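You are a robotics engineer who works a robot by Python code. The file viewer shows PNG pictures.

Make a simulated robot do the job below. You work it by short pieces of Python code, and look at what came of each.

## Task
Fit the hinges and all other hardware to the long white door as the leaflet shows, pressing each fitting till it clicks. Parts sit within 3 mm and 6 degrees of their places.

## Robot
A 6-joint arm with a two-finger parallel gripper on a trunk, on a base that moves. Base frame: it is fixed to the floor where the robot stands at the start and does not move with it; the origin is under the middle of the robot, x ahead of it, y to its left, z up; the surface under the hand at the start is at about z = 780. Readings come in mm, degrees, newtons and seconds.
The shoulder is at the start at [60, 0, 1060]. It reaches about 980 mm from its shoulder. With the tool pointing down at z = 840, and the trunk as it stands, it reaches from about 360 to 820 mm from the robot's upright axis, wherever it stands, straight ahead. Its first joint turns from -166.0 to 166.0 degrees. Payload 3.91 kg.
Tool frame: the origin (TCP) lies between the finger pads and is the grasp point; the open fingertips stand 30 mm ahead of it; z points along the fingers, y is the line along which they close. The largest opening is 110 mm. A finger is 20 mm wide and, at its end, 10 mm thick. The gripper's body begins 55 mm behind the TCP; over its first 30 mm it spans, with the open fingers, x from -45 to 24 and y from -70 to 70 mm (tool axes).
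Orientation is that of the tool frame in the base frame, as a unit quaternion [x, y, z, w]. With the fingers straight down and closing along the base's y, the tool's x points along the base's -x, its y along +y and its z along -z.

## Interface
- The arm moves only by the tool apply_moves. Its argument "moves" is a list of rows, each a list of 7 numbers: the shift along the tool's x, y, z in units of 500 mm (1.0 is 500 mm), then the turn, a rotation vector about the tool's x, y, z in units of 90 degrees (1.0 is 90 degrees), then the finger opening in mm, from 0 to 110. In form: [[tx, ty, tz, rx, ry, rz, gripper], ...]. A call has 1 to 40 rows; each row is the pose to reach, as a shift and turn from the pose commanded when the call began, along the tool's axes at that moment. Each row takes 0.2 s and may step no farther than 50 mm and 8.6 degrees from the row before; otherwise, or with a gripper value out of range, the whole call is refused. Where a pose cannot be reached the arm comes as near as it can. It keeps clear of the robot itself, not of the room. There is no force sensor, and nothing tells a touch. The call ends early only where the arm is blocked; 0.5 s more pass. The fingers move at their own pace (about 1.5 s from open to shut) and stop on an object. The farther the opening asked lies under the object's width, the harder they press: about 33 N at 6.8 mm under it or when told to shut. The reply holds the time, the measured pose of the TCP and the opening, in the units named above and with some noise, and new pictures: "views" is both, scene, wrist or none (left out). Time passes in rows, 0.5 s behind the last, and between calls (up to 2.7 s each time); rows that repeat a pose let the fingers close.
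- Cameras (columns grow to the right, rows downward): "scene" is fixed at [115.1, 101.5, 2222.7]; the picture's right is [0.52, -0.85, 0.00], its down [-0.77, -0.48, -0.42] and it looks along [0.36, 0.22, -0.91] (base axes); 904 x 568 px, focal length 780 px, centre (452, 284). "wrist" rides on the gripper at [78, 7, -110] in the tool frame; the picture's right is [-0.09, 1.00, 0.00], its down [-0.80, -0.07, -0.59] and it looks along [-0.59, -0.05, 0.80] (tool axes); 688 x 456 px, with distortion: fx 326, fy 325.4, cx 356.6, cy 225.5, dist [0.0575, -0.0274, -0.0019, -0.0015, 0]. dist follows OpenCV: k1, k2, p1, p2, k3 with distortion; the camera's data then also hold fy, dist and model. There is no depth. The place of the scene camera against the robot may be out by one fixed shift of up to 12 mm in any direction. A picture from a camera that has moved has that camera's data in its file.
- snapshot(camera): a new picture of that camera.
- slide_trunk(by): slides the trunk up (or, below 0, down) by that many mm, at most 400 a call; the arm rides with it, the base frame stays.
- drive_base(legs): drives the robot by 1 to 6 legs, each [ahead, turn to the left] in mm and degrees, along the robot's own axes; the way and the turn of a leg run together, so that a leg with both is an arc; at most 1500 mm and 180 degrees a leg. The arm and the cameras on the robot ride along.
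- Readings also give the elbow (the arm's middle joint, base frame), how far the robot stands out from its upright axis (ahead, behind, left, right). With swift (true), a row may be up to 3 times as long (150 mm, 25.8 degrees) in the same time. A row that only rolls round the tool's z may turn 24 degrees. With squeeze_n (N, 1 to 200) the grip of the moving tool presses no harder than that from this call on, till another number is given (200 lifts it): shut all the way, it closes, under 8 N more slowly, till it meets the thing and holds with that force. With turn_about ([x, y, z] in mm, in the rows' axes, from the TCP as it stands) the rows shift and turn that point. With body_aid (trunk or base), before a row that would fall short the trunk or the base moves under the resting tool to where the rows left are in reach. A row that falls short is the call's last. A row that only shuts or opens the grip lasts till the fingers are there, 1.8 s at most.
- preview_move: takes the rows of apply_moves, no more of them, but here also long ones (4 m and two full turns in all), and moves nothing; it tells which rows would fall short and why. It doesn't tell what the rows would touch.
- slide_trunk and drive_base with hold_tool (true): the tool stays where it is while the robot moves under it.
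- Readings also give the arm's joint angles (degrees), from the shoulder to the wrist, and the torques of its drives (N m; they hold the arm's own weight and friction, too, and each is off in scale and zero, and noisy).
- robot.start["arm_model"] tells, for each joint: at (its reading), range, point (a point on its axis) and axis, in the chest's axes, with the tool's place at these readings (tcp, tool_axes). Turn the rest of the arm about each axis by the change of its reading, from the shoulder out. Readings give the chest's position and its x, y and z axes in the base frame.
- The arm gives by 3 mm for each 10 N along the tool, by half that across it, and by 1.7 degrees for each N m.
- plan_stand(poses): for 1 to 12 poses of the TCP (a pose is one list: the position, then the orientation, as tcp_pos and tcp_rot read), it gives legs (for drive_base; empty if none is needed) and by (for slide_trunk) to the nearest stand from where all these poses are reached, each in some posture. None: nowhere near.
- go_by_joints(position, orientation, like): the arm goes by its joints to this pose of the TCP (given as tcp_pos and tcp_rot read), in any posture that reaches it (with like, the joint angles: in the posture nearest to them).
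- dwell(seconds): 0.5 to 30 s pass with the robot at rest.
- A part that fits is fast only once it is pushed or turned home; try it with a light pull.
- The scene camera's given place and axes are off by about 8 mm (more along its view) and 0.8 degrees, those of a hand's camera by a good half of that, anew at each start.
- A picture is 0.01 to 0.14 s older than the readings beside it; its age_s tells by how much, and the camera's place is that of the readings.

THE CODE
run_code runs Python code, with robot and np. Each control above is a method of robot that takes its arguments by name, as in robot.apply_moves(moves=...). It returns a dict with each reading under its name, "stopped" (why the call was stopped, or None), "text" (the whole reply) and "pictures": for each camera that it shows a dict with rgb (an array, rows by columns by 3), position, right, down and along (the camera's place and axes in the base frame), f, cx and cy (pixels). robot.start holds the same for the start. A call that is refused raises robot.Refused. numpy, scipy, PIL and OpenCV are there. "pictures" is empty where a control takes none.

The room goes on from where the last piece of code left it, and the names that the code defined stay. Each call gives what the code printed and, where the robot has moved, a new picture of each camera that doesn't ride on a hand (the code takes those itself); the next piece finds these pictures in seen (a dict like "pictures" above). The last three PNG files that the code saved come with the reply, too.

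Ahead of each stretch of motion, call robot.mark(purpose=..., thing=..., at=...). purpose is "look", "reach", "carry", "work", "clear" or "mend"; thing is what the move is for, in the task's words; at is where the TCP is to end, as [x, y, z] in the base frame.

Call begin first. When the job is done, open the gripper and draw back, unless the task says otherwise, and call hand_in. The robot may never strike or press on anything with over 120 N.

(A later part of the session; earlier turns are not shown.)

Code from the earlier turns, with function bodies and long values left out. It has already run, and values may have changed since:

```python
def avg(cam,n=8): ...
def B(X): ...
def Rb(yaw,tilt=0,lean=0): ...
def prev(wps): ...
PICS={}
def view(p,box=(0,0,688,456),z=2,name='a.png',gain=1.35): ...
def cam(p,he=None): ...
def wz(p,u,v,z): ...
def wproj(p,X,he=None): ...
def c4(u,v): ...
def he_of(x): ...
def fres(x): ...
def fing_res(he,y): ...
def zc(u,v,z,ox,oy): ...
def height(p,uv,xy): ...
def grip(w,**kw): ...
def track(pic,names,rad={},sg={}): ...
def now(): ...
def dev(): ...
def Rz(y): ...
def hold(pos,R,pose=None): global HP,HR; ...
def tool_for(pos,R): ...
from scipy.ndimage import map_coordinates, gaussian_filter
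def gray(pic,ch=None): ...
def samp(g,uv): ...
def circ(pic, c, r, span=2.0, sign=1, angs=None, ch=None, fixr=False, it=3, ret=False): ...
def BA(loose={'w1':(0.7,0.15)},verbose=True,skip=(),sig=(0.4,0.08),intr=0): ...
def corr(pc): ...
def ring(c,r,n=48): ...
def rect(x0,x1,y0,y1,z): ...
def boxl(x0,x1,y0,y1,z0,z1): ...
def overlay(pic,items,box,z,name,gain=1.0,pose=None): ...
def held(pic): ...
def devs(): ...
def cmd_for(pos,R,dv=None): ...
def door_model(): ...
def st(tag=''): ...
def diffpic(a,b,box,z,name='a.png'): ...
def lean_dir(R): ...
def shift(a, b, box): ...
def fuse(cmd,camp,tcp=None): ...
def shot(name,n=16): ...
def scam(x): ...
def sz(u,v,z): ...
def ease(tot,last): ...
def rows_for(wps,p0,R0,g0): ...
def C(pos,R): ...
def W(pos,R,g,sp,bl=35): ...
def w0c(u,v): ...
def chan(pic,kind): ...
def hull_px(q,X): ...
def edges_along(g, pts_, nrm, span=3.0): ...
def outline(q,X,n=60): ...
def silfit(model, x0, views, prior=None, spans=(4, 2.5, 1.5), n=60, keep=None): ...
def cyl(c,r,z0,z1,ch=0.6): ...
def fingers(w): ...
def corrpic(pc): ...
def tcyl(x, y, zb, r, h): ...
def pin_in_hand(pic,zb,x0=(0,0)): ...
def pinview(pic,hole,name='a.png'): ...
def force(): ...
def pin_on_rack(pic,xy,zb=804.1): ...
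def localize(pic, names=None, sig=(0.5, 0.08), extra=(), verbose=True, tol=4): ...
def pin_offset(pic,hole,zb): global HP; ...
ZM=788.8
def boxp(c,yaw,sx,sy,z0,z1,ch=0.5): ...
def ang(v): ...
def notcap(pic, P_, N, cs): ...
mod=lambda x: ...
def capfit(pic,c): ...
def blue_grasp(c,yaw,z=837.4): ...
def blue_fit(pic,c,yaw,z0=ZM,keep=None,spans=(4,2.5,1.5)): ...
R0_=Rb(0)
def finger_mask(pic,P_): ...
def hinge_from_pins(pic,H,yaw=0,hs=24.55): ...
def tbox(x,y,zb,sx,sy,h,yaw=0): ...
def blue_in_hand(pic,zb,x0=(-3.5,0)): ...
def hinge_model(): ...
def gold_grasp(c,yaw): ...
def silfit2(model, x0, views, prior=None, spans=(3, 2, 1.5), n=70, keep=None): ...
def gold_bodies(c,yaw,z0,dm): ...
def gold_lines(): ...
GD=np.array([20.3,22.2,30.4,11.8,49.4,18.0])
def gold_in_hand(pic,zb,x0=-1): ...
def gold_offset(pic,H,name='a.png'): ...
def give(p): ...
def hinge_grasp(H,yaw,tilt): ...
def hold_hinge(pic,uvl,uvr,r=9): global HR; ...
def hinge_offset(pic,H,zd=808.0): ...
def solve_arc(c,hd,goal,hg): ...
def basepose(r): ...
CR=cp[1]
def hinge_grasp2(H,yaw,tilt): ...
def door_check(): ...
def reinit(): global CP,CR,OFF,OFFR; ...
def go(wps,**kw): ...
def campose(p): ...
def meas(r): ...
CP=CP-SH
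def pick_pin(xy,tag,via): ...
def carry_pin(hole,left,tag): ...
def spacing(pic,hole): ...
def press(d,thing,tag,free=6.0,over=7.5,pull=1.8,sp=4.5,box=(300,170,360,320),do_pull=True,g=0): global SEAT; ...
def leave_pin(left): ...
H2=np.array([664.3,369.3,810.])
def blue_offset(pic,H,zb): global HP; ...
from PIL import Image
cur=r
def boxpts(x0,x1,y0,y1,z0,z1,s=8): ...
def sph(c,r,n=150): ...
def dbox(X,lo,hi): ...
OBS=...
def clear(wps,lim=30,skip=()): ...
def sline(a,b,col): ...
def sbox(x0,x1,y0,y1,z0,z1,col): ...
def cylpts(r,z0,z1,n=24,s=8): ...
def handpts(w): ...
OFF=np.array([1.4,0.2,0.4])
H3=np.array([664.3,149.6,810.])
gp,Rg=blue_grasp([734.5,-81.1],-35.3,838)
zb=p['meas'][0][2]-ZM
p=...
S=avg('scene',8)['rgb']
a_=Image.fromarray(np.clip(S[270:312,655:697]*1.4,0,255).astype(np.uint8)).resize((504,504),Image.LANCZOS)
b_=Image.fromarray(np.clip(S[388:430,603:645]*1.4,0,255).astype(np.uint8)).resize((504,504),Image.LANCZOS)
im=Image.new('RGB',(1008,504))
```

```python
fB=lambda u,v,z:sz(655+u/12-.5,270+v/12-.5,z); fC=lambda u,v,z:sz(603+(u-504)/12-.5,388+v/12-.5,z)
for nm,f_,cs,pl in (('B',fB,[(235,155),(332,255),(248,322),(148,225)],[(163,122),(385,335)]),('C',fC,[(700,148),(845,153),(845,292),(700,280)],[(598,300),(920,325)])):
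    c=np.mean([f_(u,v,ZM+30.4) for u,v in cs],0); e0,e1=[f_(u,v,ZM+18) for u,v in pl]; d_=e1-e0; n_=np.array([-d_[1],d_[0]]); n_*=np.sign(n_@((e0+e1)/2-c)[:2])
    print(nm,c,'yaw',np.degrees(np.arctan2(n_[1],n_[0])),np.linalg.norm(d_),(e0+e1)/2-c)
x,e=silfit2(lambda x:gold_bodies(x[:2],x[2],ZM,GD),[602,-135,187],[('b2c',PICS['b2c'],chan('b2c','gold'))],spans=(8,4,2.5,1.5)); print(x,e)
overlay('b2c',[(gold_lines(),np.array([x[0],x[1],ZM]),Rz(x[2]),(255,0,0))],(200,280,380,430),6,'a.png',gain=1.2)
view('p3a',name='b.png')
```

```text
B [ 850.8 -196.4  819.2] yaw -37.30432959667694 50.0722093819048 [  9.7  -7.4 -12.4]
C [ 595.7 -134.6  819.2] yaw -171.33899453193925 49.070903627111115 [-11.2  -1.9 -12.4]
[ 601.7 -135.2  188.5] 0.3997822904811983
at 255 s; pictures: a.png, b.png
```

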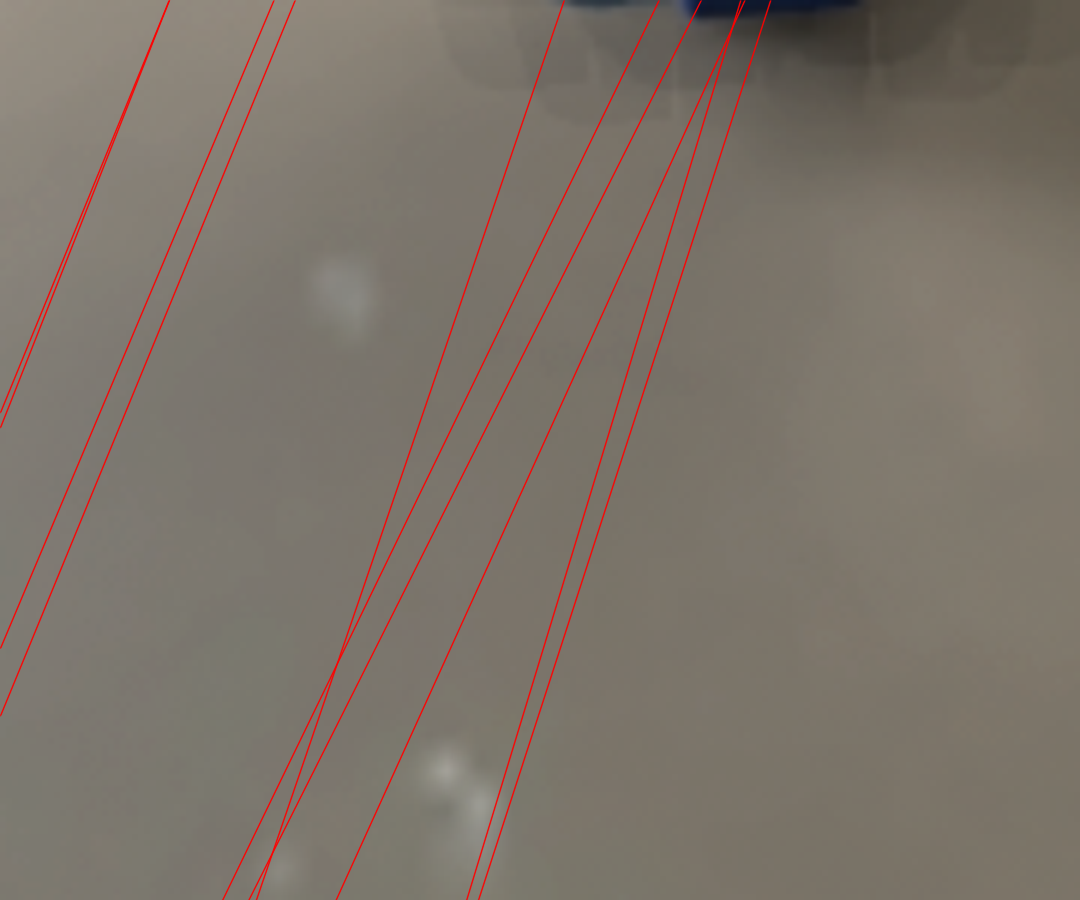

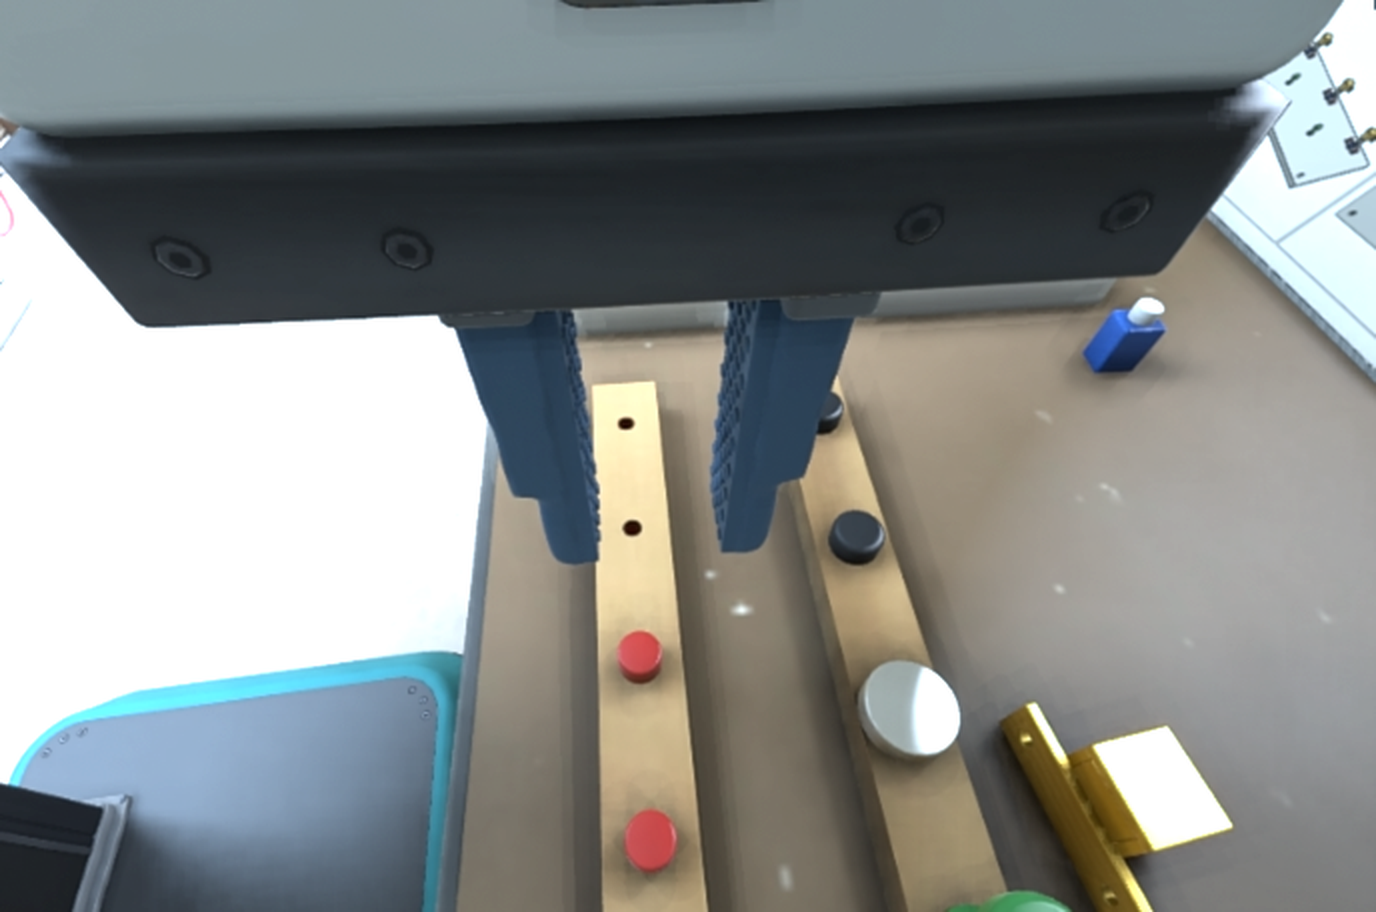

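```python
robot.mark(purpose='clear',thing='blue damper',at=list(B(CP+[-6,0,55])))
grip(26,quiet=True)
cB=np.array([851.5,-196.6]); yB=-37.3; gp,Rg=gold_grasp(cB,yB)
OBS['h3']=lambda X:dbox(X,[672,142,800],[687,157,869]); OBS['h2']=lambda X:dbox(X,[672,362,800],[687,377,869])
w_=[W(CP+OFF+[-9,0,52],R0_,26,25,20),W([690,-40,905],Rb(-14),38,45,70),W(gp+[-15,8,55],Rg,38,40,20),W(gp+[0,0,28],Rg,38,22)]
clear(w_); r=prev(w_)
if 'every row' in r['text']:
    robot.mark(purpose='reach',thing='gold plate',at=list(B(gp)))
    go(w_); p=shot('g2a',16); view(p); print(p['meas'][0],p['camp'][0],p['tcp'])
    x,e=silfit2(lambda x:gold_bodies(x[:2],x[2],ZM,GD),[cB[0],cB[1],yB],[('g2a',p,chan('g2a','gold'))],spans=(6,3,2,1.5),keep=lambda pic,P_,N:finger_mask(pic,P_)); print(x,e)
    overlay('g2a',[(gold_lines(),np.array([x[0],x[1],ZM]),Rz(x[2]),(255,0,0))],(250,210,410,340),7,'b.png',gain=1.2)
```

```text
16 rows {('fing', 'h3'): (np.float64(5.1), 0), ('fing', 'door'): (np.float64(23.9), 0), ('fing', 'goldB'): (np.float64(11.0), 15)}
16 every row is in reach
cmd [ 849.3 -196.2  866.6] dev [5.02, 0.28, -2.0] rot [0.15, 0.05, 0.46] w 37.7 j [12.8, 54.7, 0.0, 68.1, 0.2, 57.3, 26.9] t 258.9
[ 851.9 -195.9  866.2] [ 853.  -195.6  865.5] [ 854.3 -195.9  864.6]
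[ 853.1 -197.3  -37.5] 0.39513964477026775
at 259 s; pictures: scene, a.png, b.png
```

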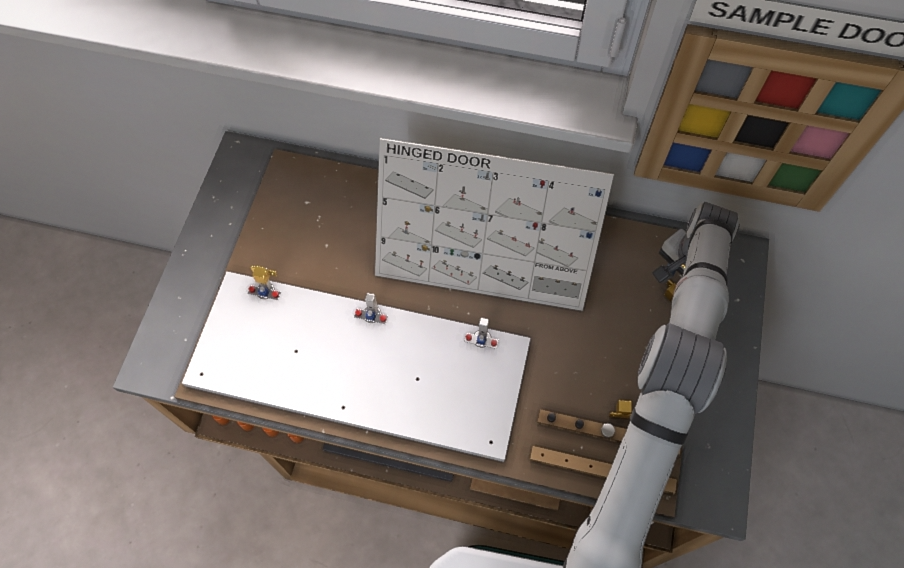

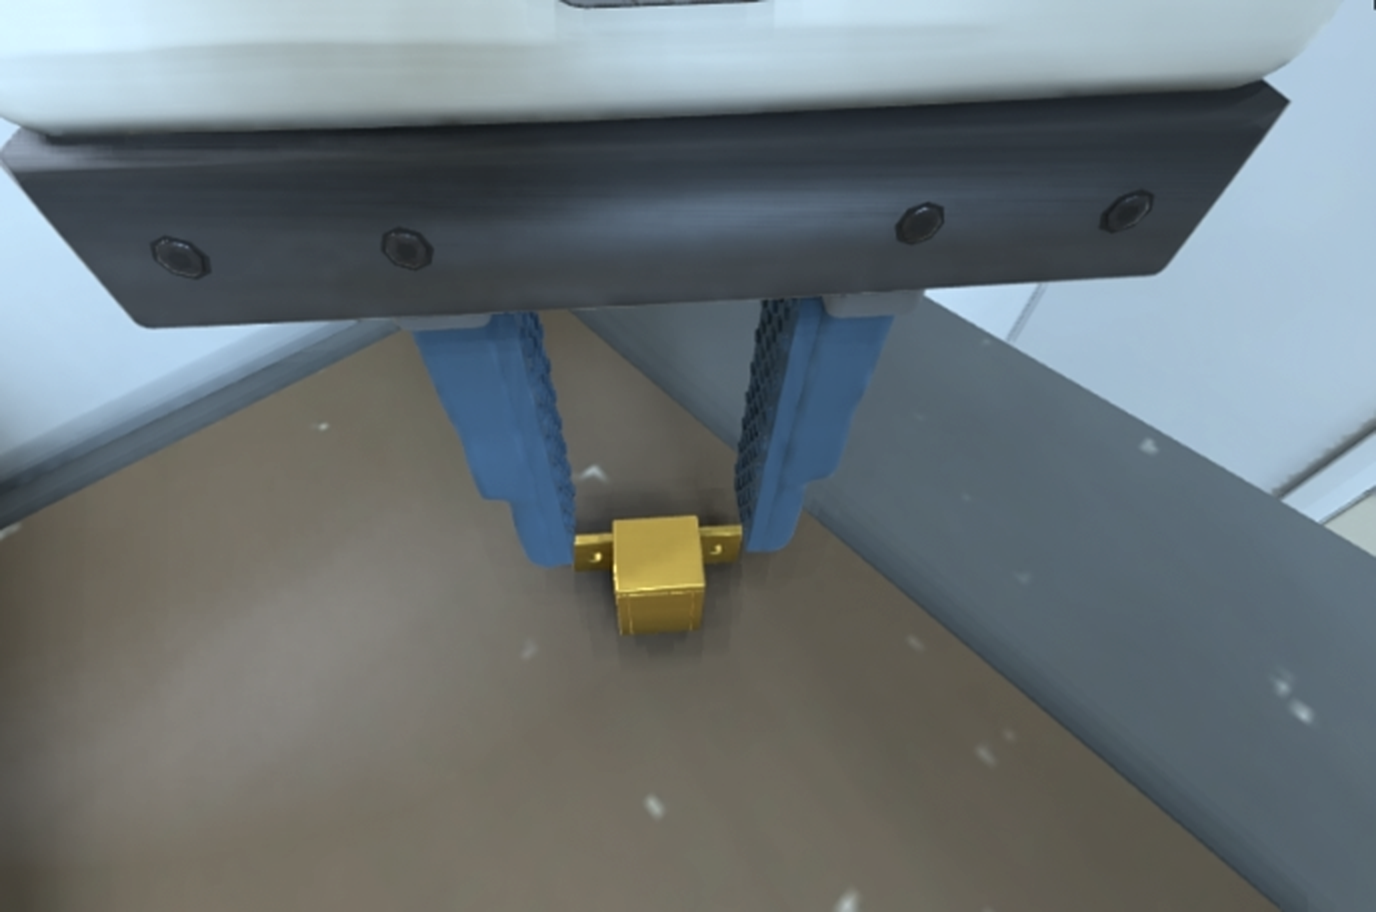

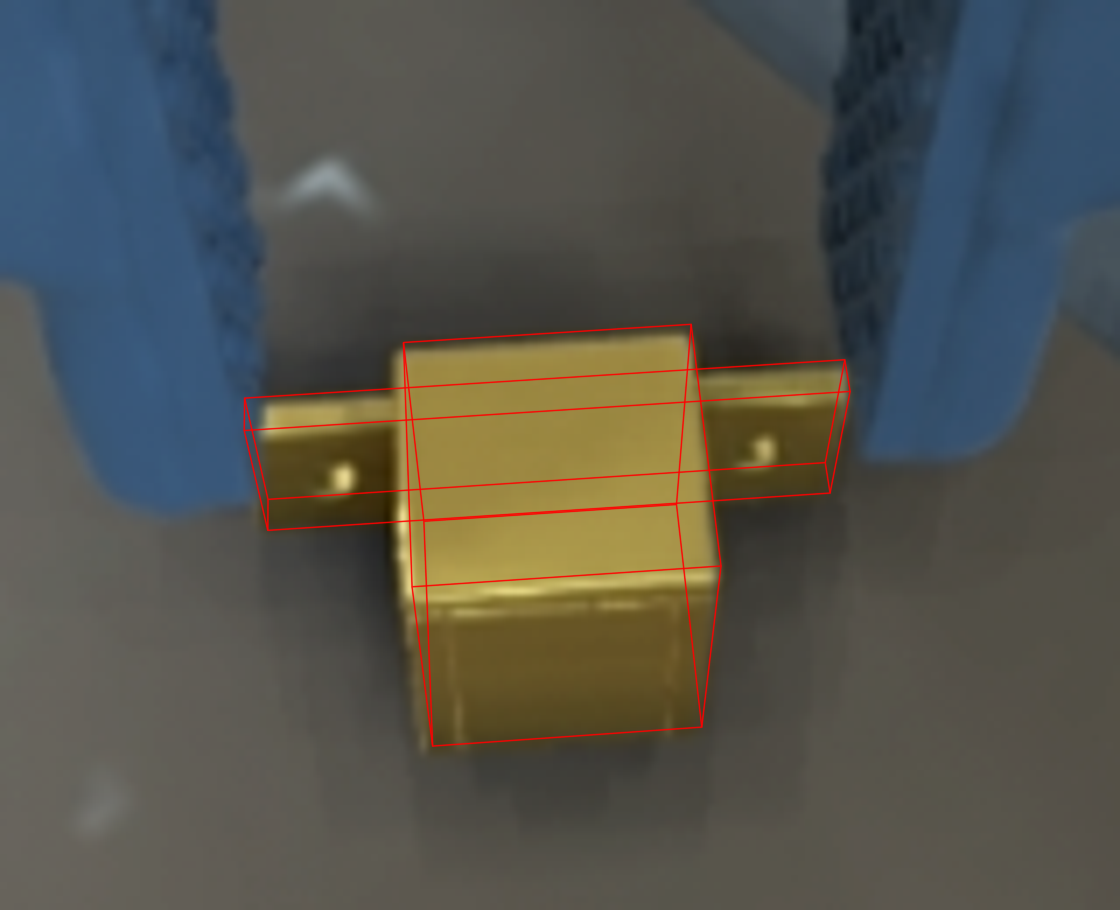

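```python
OFF=np.array([3.8,0.4,-1.2]); p['meas']=fuse(p['cmd'],p['camp'],p['tcp'])
x,e=silfit2(lambda x:gold_bodies(x[:2],x[2],ZM,GD),[854,-197,yB],[('g2a',p,chan('g2a','gold'))],spans=(3,2,1.5),keep=lambda pic,P_,N:finger_mask(pic,P_)); print(x,e,p['meas'][0])
c=x[:2]+Rz(yB).apply([-0.5,0.3,0])[:2]
gp,Rg=gold_grasp(c,x[2]); gp[2]=839.3
go([W(gp,Rg,36,14)]); grip(0)
p=shot('g2c',12); zb=p['meas'][0][2]-ZM; print('zb',zb,p['camp'][0],p['tcp']); print(gold_in_hand('g2c',zb), 'first plate:',gold_in_hand('g1c',49.6))
view('g2c',(270,190,390,310),5,'b.png'); view('g1c',(270,190,390,310),5,'c.png')
```

```text
[ 854.1 -196.9  -37.5] 0.35915306613659703 [ 853.3 -195.8  865.3]
cmd [ 849.3 -196.1  840.5] dev [3.76, 1.14, -0.4] rot [0.15, 0.05, 0.46] w 36.7 j [12.8, 56.5, 0.0, 68.7, 0.2, 54.8, 27.2] t 260.2
cmd [ 849.3 -196.1  840.5] dev [4.08, 1.14, -0.8] rot [0.15, 0.05, 0.46] w 21.8 j [12.7, 56.6, 0.0, 68.6, 0.2, 54.8, 27.2] t 261.0
zb 50.467061637786855 [ 852.1 -194.5  838.7] [ 853.4 -195.   839.7]
(np.float64(-2.1466472942440924), 0.4078586009664841) first plate: (np.float64(0.03673438130998435), 0.13582715311900623)
at 261 s; pictures: scene, b.png, c.png
```

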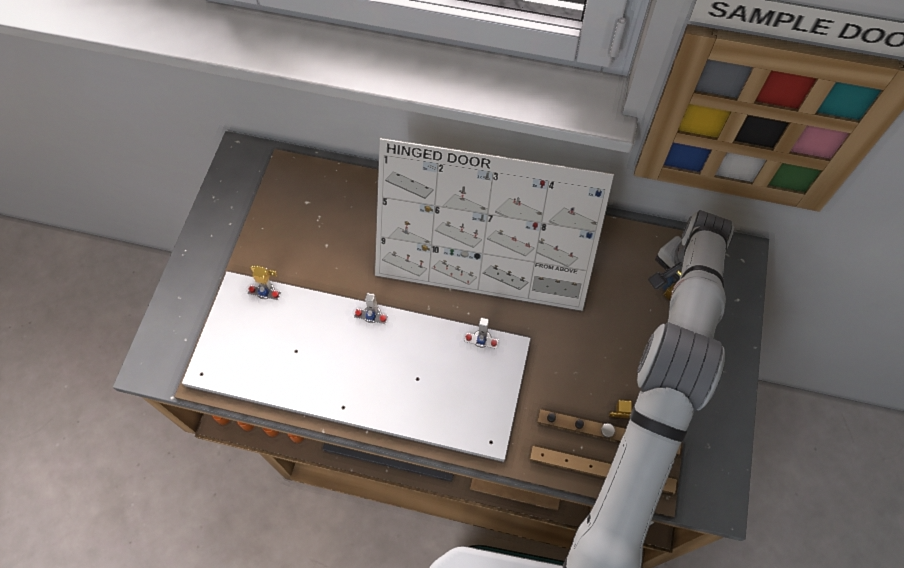

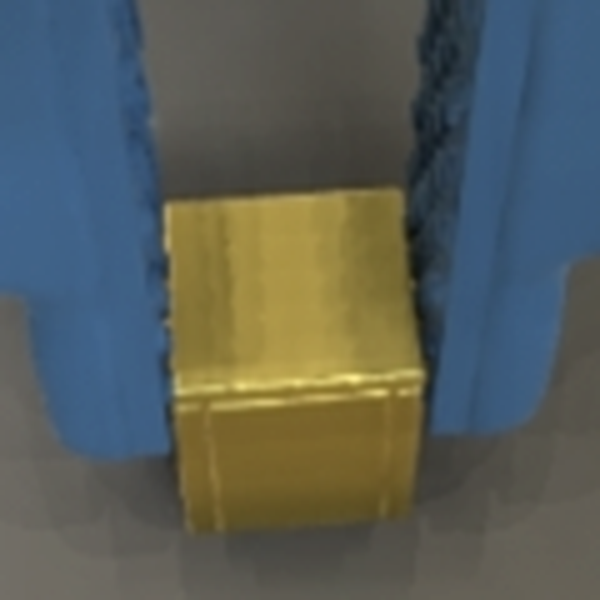

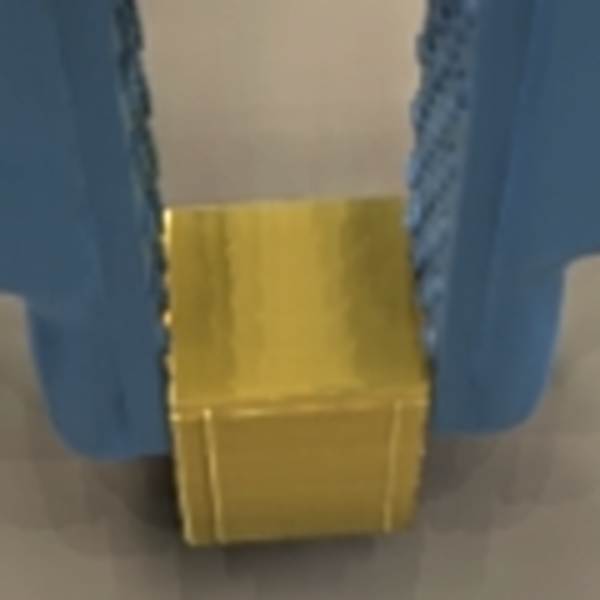

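```python
PO=np.array([H2[0]+15,H2[1],869.]); hov=PO+[-2,0,65]
robot.mark(purpose='carry',thing='gold plate',at=list(B(hov)))
w_=[W(gp+[0,0,40],Rg,0,28,25),W([700,-60,940],Rb(-18),0,48,80),W([672,280,948],R0_,0,48,50),W(hov,R0_,0,30)]
OFF=np.array([1.4,0.2,-0.6]); w_[1:]=[W([700,-60,940],Rb(-18),0,48,80),W([672,280,948],R0_,0,48,50),W(hov,R0_,0,30)]
clear(w_); r=prev(w_)
if 'every row' in r['text']:
    go(w_); p=shot('g2d',16); print(p['meas'][0],p['camp'][0],p['tcp'])
    print(gold_in_hand('g2d',zb),'first',gold_in_hand('g1d',49.6),gold_in_hand('g1e',49.6))
    HP=np.array([gold_in_hand('g2d',zb)[0],0.1,zb]); d=gold_offset('g2d',H2); print(d)
```

```text
19 rows {('fing', 'goldB'): (np.float64(0.0), 0)}
19 every row is in reach
cmd [675.9 369.1 934.6] dev [1.07, -0.17, 1.9] rot [-0.13, -0.1, 0.33] w 21.8 j [-39.4, 47.8, 0.0, 70.0, -0.1, 62.2, 42.0] t 265.1
[677.1 369.3 934.8] [676.7 369.6 935.3] [677.  368.9 936.5]
(np.float64(-2.197664321684922), 0.3580837162326714) first (np.float64(-0.5201258766865375), 0.1874679261803749) (np.float64(-0.23894553565537213), 0.08530988165497888)
hinge [664.51, 369.73, 0.77, 5.71, 813.41, 810.5] 0.15 post [679.5 369.9 869. ] gold [679.3 369.3 884.3] tcp [677.1 369.3 934.8]
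[  0.2   0.6 -15.3]
at 265 s; pictures: scene, a.png
```

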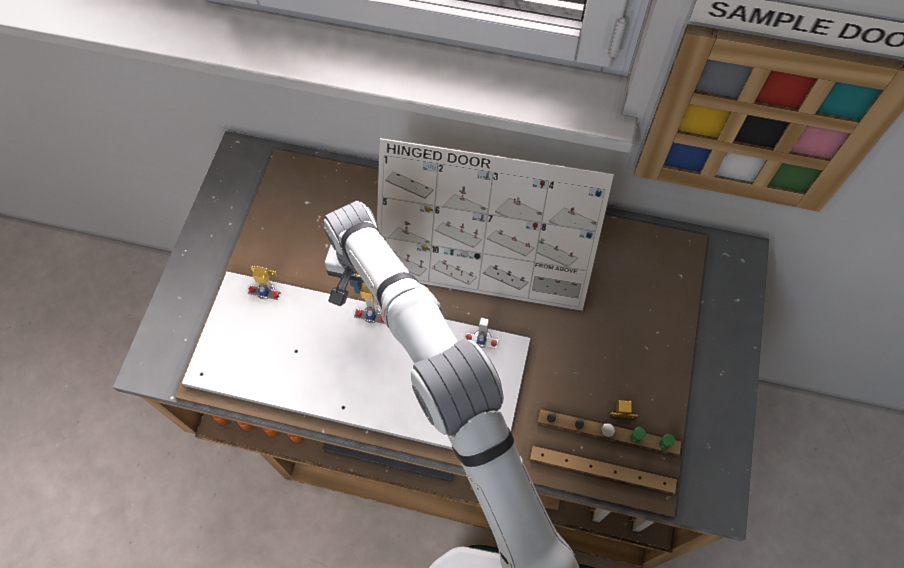

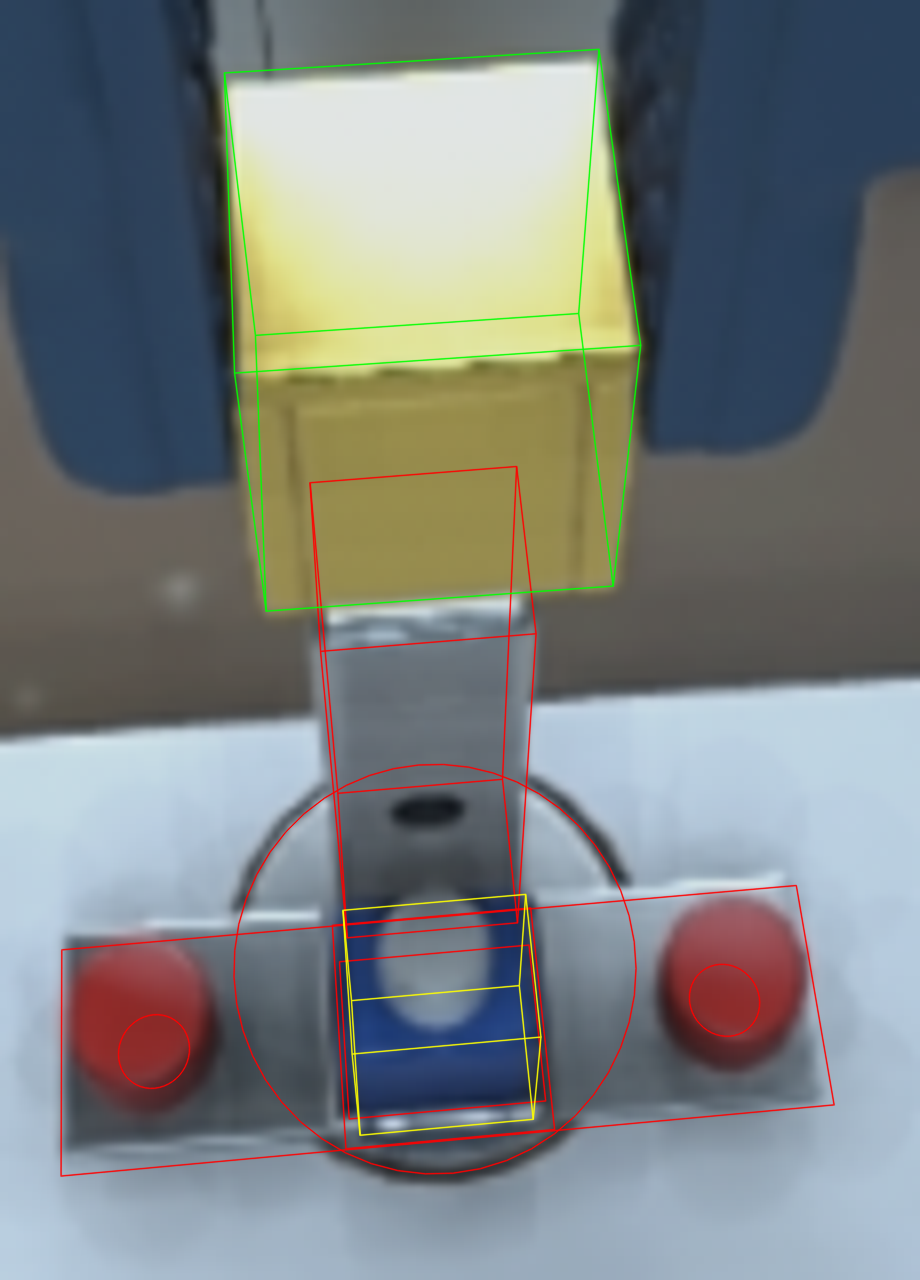

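```python
def edge_row(pic,u0,u1,v0,v1,g,sign):
    g=gaussian_filter(g,0.6); out=[]
    for u in range(u0,u1+1):
        vs=np.arange(v0,v1,0.1); pr=map_coordinates(g,[vs,np.full(len(vs),u)],order=3); dv=np.gradient(pr)*sign; out.append((u,vs[np.argmax(dv)]))
    return np.array(out)
for k in ('g1d','g1e','g2d'): print(k,PICS[k]['meas'][0],PICS[k]['cmd'][0])
print(PICS['g1_press']['cmd'][0],PICS['g1_pull']['cmd'][0],PICS['g1_pull']['meas'][0])
ims=[]
for k in ('g1d','g1e','g2d'):
    view(k,(300,220,360,380),6,'t.png',gain=1.0); ims.append(Image.open('t.png').copy())
im=Image.new('RGB',(1080,960)); [im.paste(a_,(360*i,0)) for i,a_ in enumerate(ims)]; im.save('a.png')
import os; os.remove('t.png')
```

```text
g1d [678.7 589.3 934.1] [678.3 588.4 935. ]
g1e [679.5 589.7 911.2] [679.1 588.5 912. ]
g2d [677.1 369.3 934.8] [675.9 369.1 934.6]
[679.1 588.5 885. ] [679.1 588.5 894.5] [679.7 589.3 892.8]
at 265 s; pictures: a.png
```

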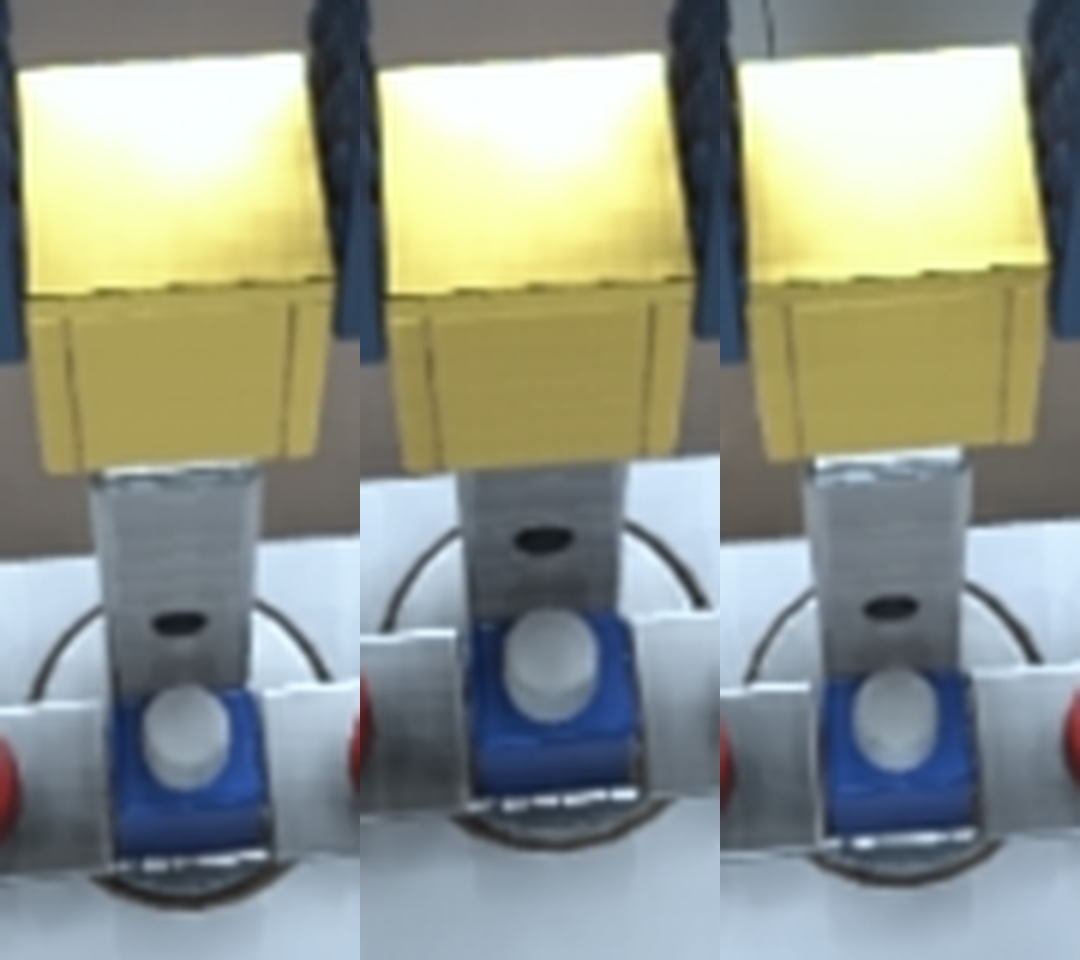

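```python
robot.mark(purpose='work',thing='gold plate',at=list(B(CP+OFF+[0,0.8,-42.6])))
tq0=force(); b=CP+[0,0.8,0]
go([(b+[0,0,-8],CR,0,8,1),(b+[0,0,-23.3],CR,0,5)],quiet=True)
p=shot('g2e',12); gv=give(p); print(gv,force()-tq0)
ims=[]
for k in ('g1e','g2e'):
    view(k,(290,220,370,380),6,'a.png',gain=1.0); ims.append(Image.open('a.png').copy())
im=Image.new('RGB',(960,960)); [im.paste(a_,(480*i,0)) for i,a_ in enumerate(ims)]; im.save('a.png')
```

```text
[-0.4 -0.2  1.2] [-0.  -0.6]
at 267 s; pictures: scene, a.png
```

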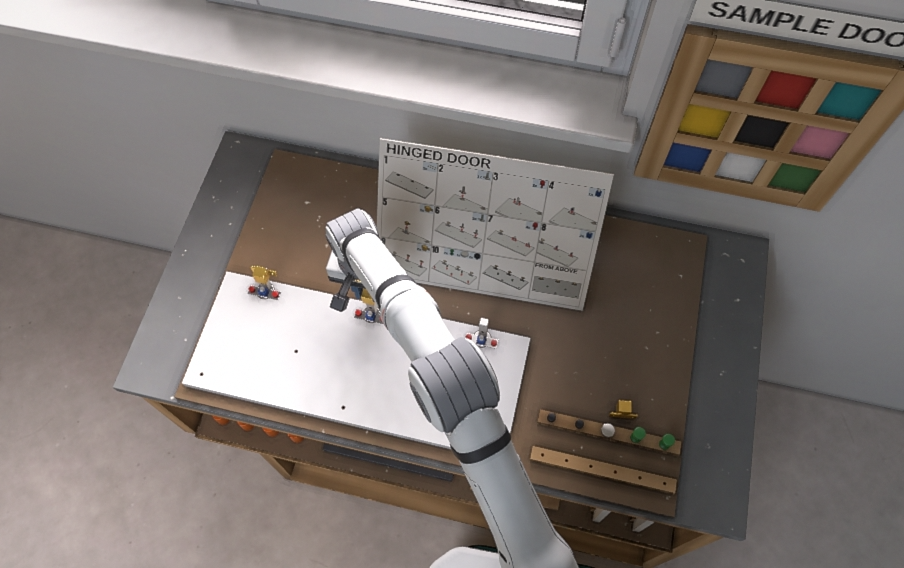

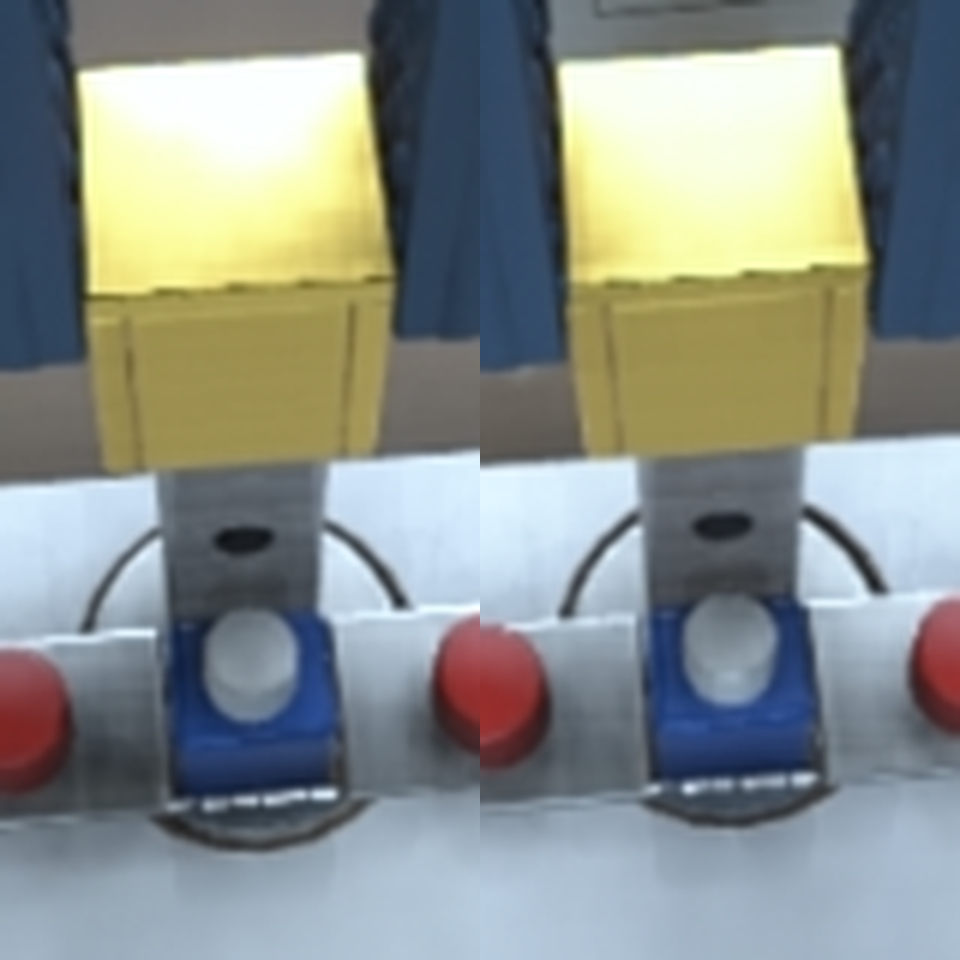

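```python
press(np.array([0.4,0,-19.8]),'gold plate','g2',free=10,box=(290,215,370,345))
if 'g2_pull' in PICS:
    print(shift('g2_press','g2_pull',(270,315,300,345)),shift('g2_press','g2_pull',(362,310,395,340)),shift('g2_press','g2_pull',(312,305,350,345)),'first',shift('g1_press','g1_pull',(312,305,350,345)))
    ims=[]
    for k in ('g1_pull','g2_pull'):
        view(k,(290,220,370,360),6,'b.png',gain=1.0); ims.append(Image.open('b.png').copy())
    im=Image.new('RGB',(960,840)); [im.paste(a_,(480*i,0)) for i,a_ in enumerate(ims)]; im.save('b.png')
```

```text
press: give [-0.6 -1.8 10.8] of 7.5 torque [12.6  7.6] w 21.8
NOT PULLED
at 269 s; pictures: scene, a.png
```

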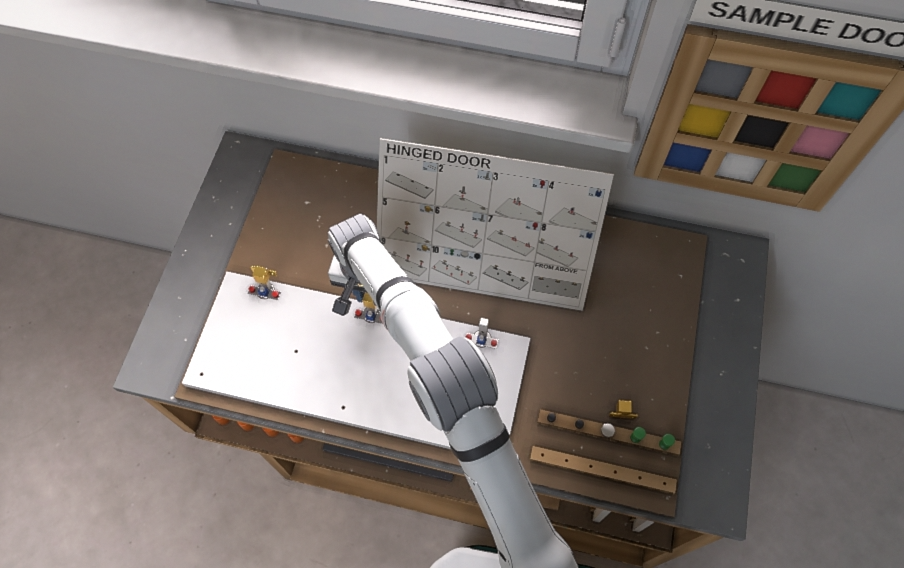

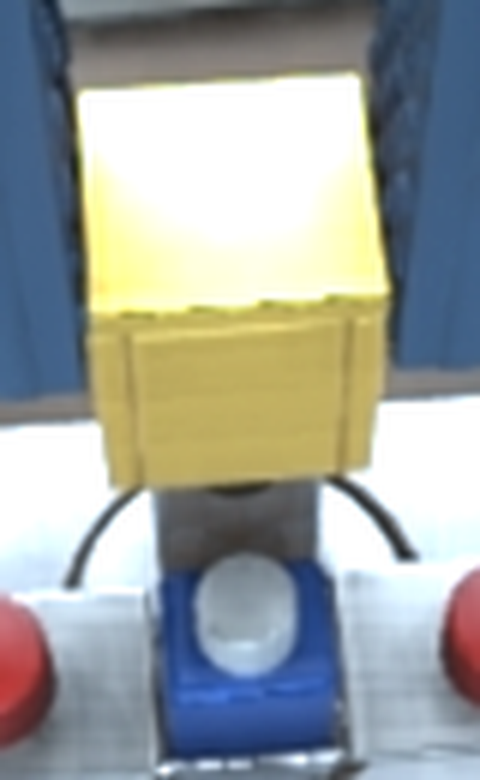

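```python
def side(ks,box,z,name='a.png',gain=1.0):
    ims=[]
    for k in ks:
        view(k,box,z,name,gain=gain); ims.append(Image.open(name).copy())
    w,h=ims[0].size; im=Image.new('RGB',(w*len(ks),h)); [im.paste(a_,(w*i,0)) for i,a_ in enumerate(ims)]; im.save(name)
side(('g1_press','g1_pull','g2_press'),(300,220,360,360),7)
for k in ('g1_press','g1_pull','g2_press'): q=PICS[k]; print(k,q['cmd'][0],q['camp'][0],q['tcp'],q['tq'])
```

```text
g1_press [679.1 588.5 885. ] [679.3 589.  891.2] [679.8 589.  891.7] [  0.7 -11.4  -1.1  -2.6  -0.1  -0.6   0.2]
g1_pull [679.1 588.5 894.5] [679.3 589.  891.4] [679.7 588.9 891.9] [  0.8 -21.1  -1.1  -8.    0.1  -0.2   0.2]
g2_press [676.3 369.9 884. ] [677.1 368.1 894.5] [677.1 368.6 893.9] [  0.4 -14.5  -0.9  -2.8  -0.1  -0.6   0.3]
at 269 s; pictures: a.png
```

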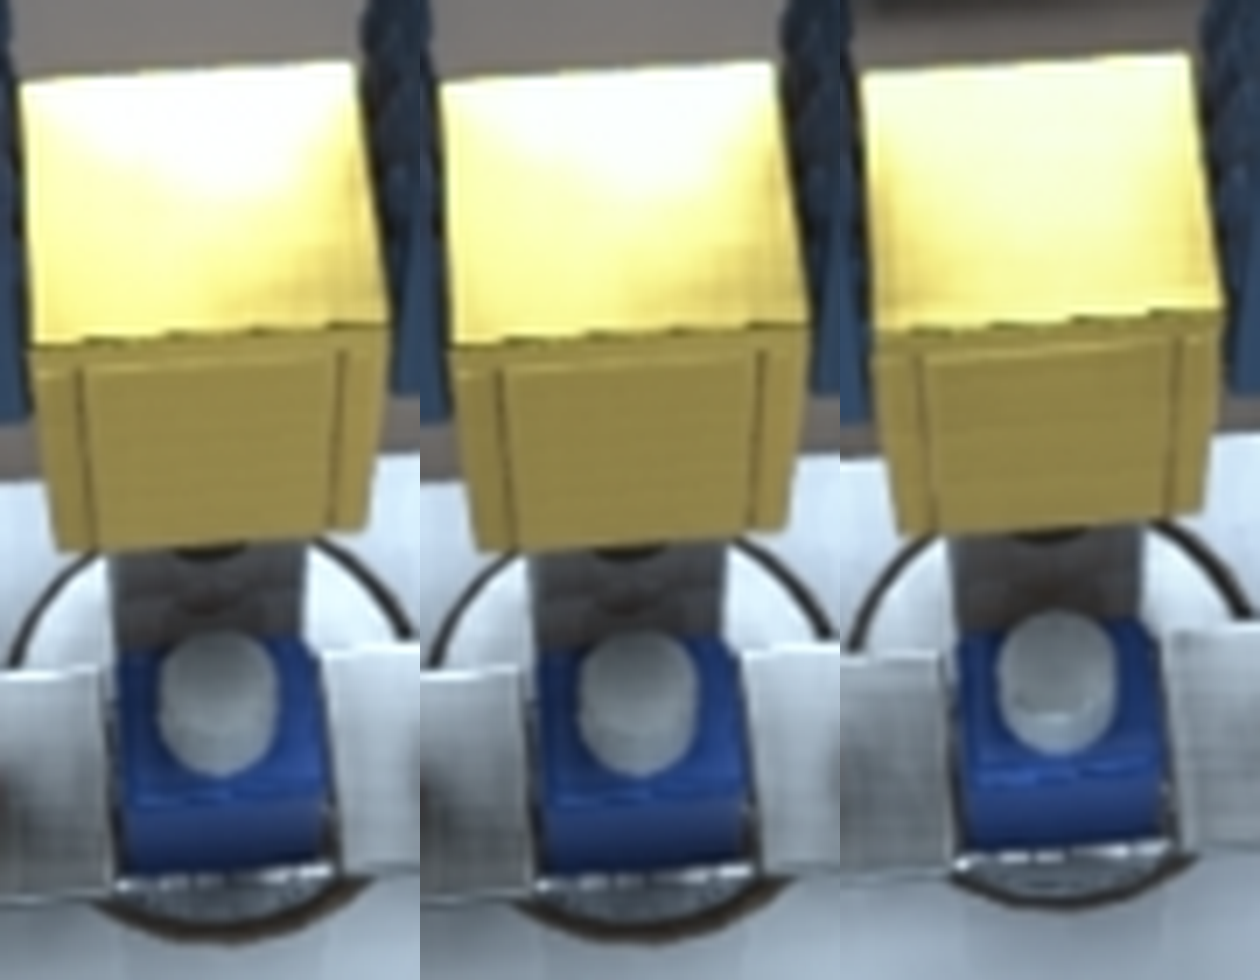

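```python
go([(np.array([CP[0],CP[1]-0.5,895.9]),CR,0,5)],quiet=True)
p=shot('g2_pull',12); print(give(p),force()-tq0,p['camp'][0],p['tcp'])
print(shift('g2_press','g2_pull',(312,305,350,345)),shift('g2_press','g2_pull',(305,225,355,292)))
side(('g2_press','g2_pull'),(290,220,370,360),7)
```

```text
[-0.7  0.  -1.4] [-3.1 -1.1] [676.8 370.5 894. ] [677.2 368.7 893.9]
[-0.1  0.1] [-0. -0.]
at 270 s; pictures: scene, a.png
```

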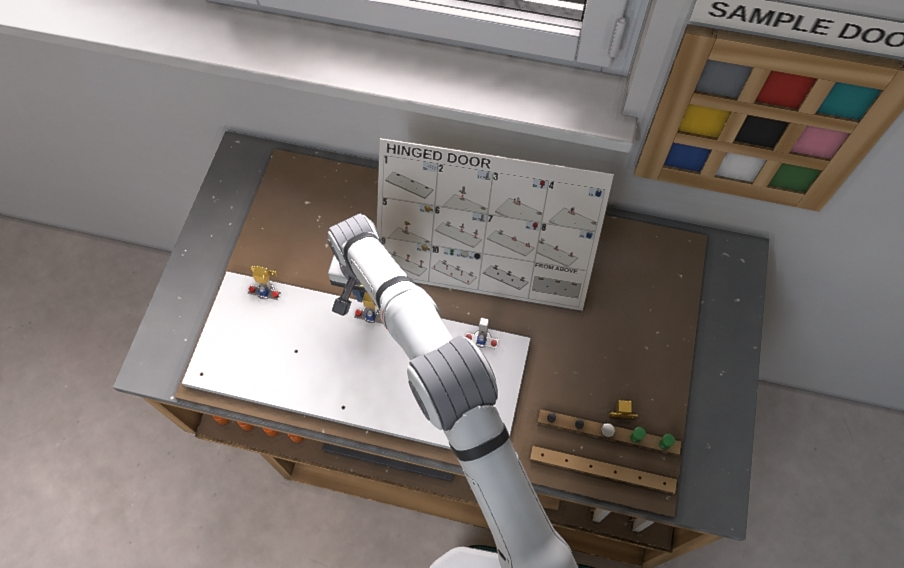

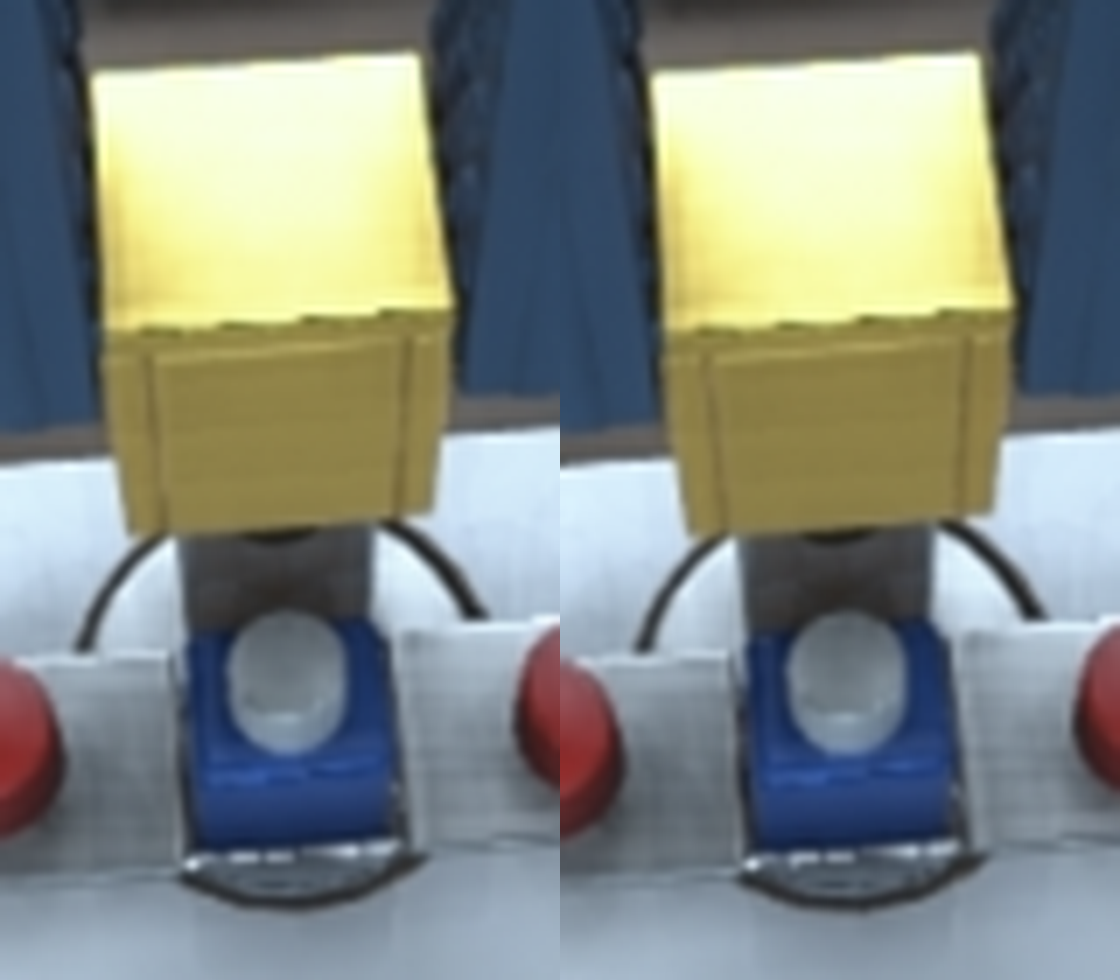

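```python
robot.mark(purpose='clear',thing='gold plate',at=list(B(CP+[0,0,35])))
grip(38,quiet=True)
OBS['h2']=lambda X:dbox(X,[669,358,800],[693,381,873]); OBS.pop('goldB')
cG=np.array([596.3,-134.8]); yG=-171.3; gp,Rg=gold_grasp(cG,yG)
w_=[W(CP+OFF+[-2,0,32],R0_,38,22,14),W([630,210,935],Rb(-55),38,45,40),W([605,20,925],Rb(-112),38,45,40),W(gp+[0,12,58],Rb(-163),38,40,20),W(gp+[0,0,28],Rg,38,22)]
clear(w_); r=prev(w_)
if 'every row' in r['text']:
    robot.mark(purpose='reach',thing='gold plate',at=list(B(gp)))
    go(w_); p=shot('g3a',16); view(p); print(p['meas'][0],p['camp'][0],p['tcp'])
    x,e=silfit2(lambda x:gold_bodies(x[:2],x[2],ZM,GD),[cG[0],cG[1],yG],[('g3a',p,chan('g3a','gold'))],spans=(6,3,2,1.5),keep=lambda pic,P_,N:finger_mask(pic,P_)); print(x,e)
    overlay('g3a',[(gold_lines(),np.array([x[0],x[1],ZM]),Rz(x[2]),(255,0,0))],(250,210,410,340),7,'b.png',gain=1.2)
```

```text
25 rows {('fing', 'h2'): (np.float64(8.1), 0), ('fing', 'rack'): (np.float64(19.0), 22), ('fing', 'goldC'): (np.float64(11.0), 24)}
25 every row is in reach
cmd [ 595.9 -134.8  867.6] dev [2.42, -1.53, -0.7] rot [0.23, -0.02, 0.39] w 37.8 j [10.7, 26.2, 0.0, 125.8, 0.5, 28.0, 162.7] t 276.2
[ 597.3 -135.1  867.2] [ 596.4 -135.   868.1] [ 598.3 -136.4  866.9]
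[ 597.9 -135.  -169.7] 0.6140051591997917
at 276 s; pictures: scene, a.png, b.png
```

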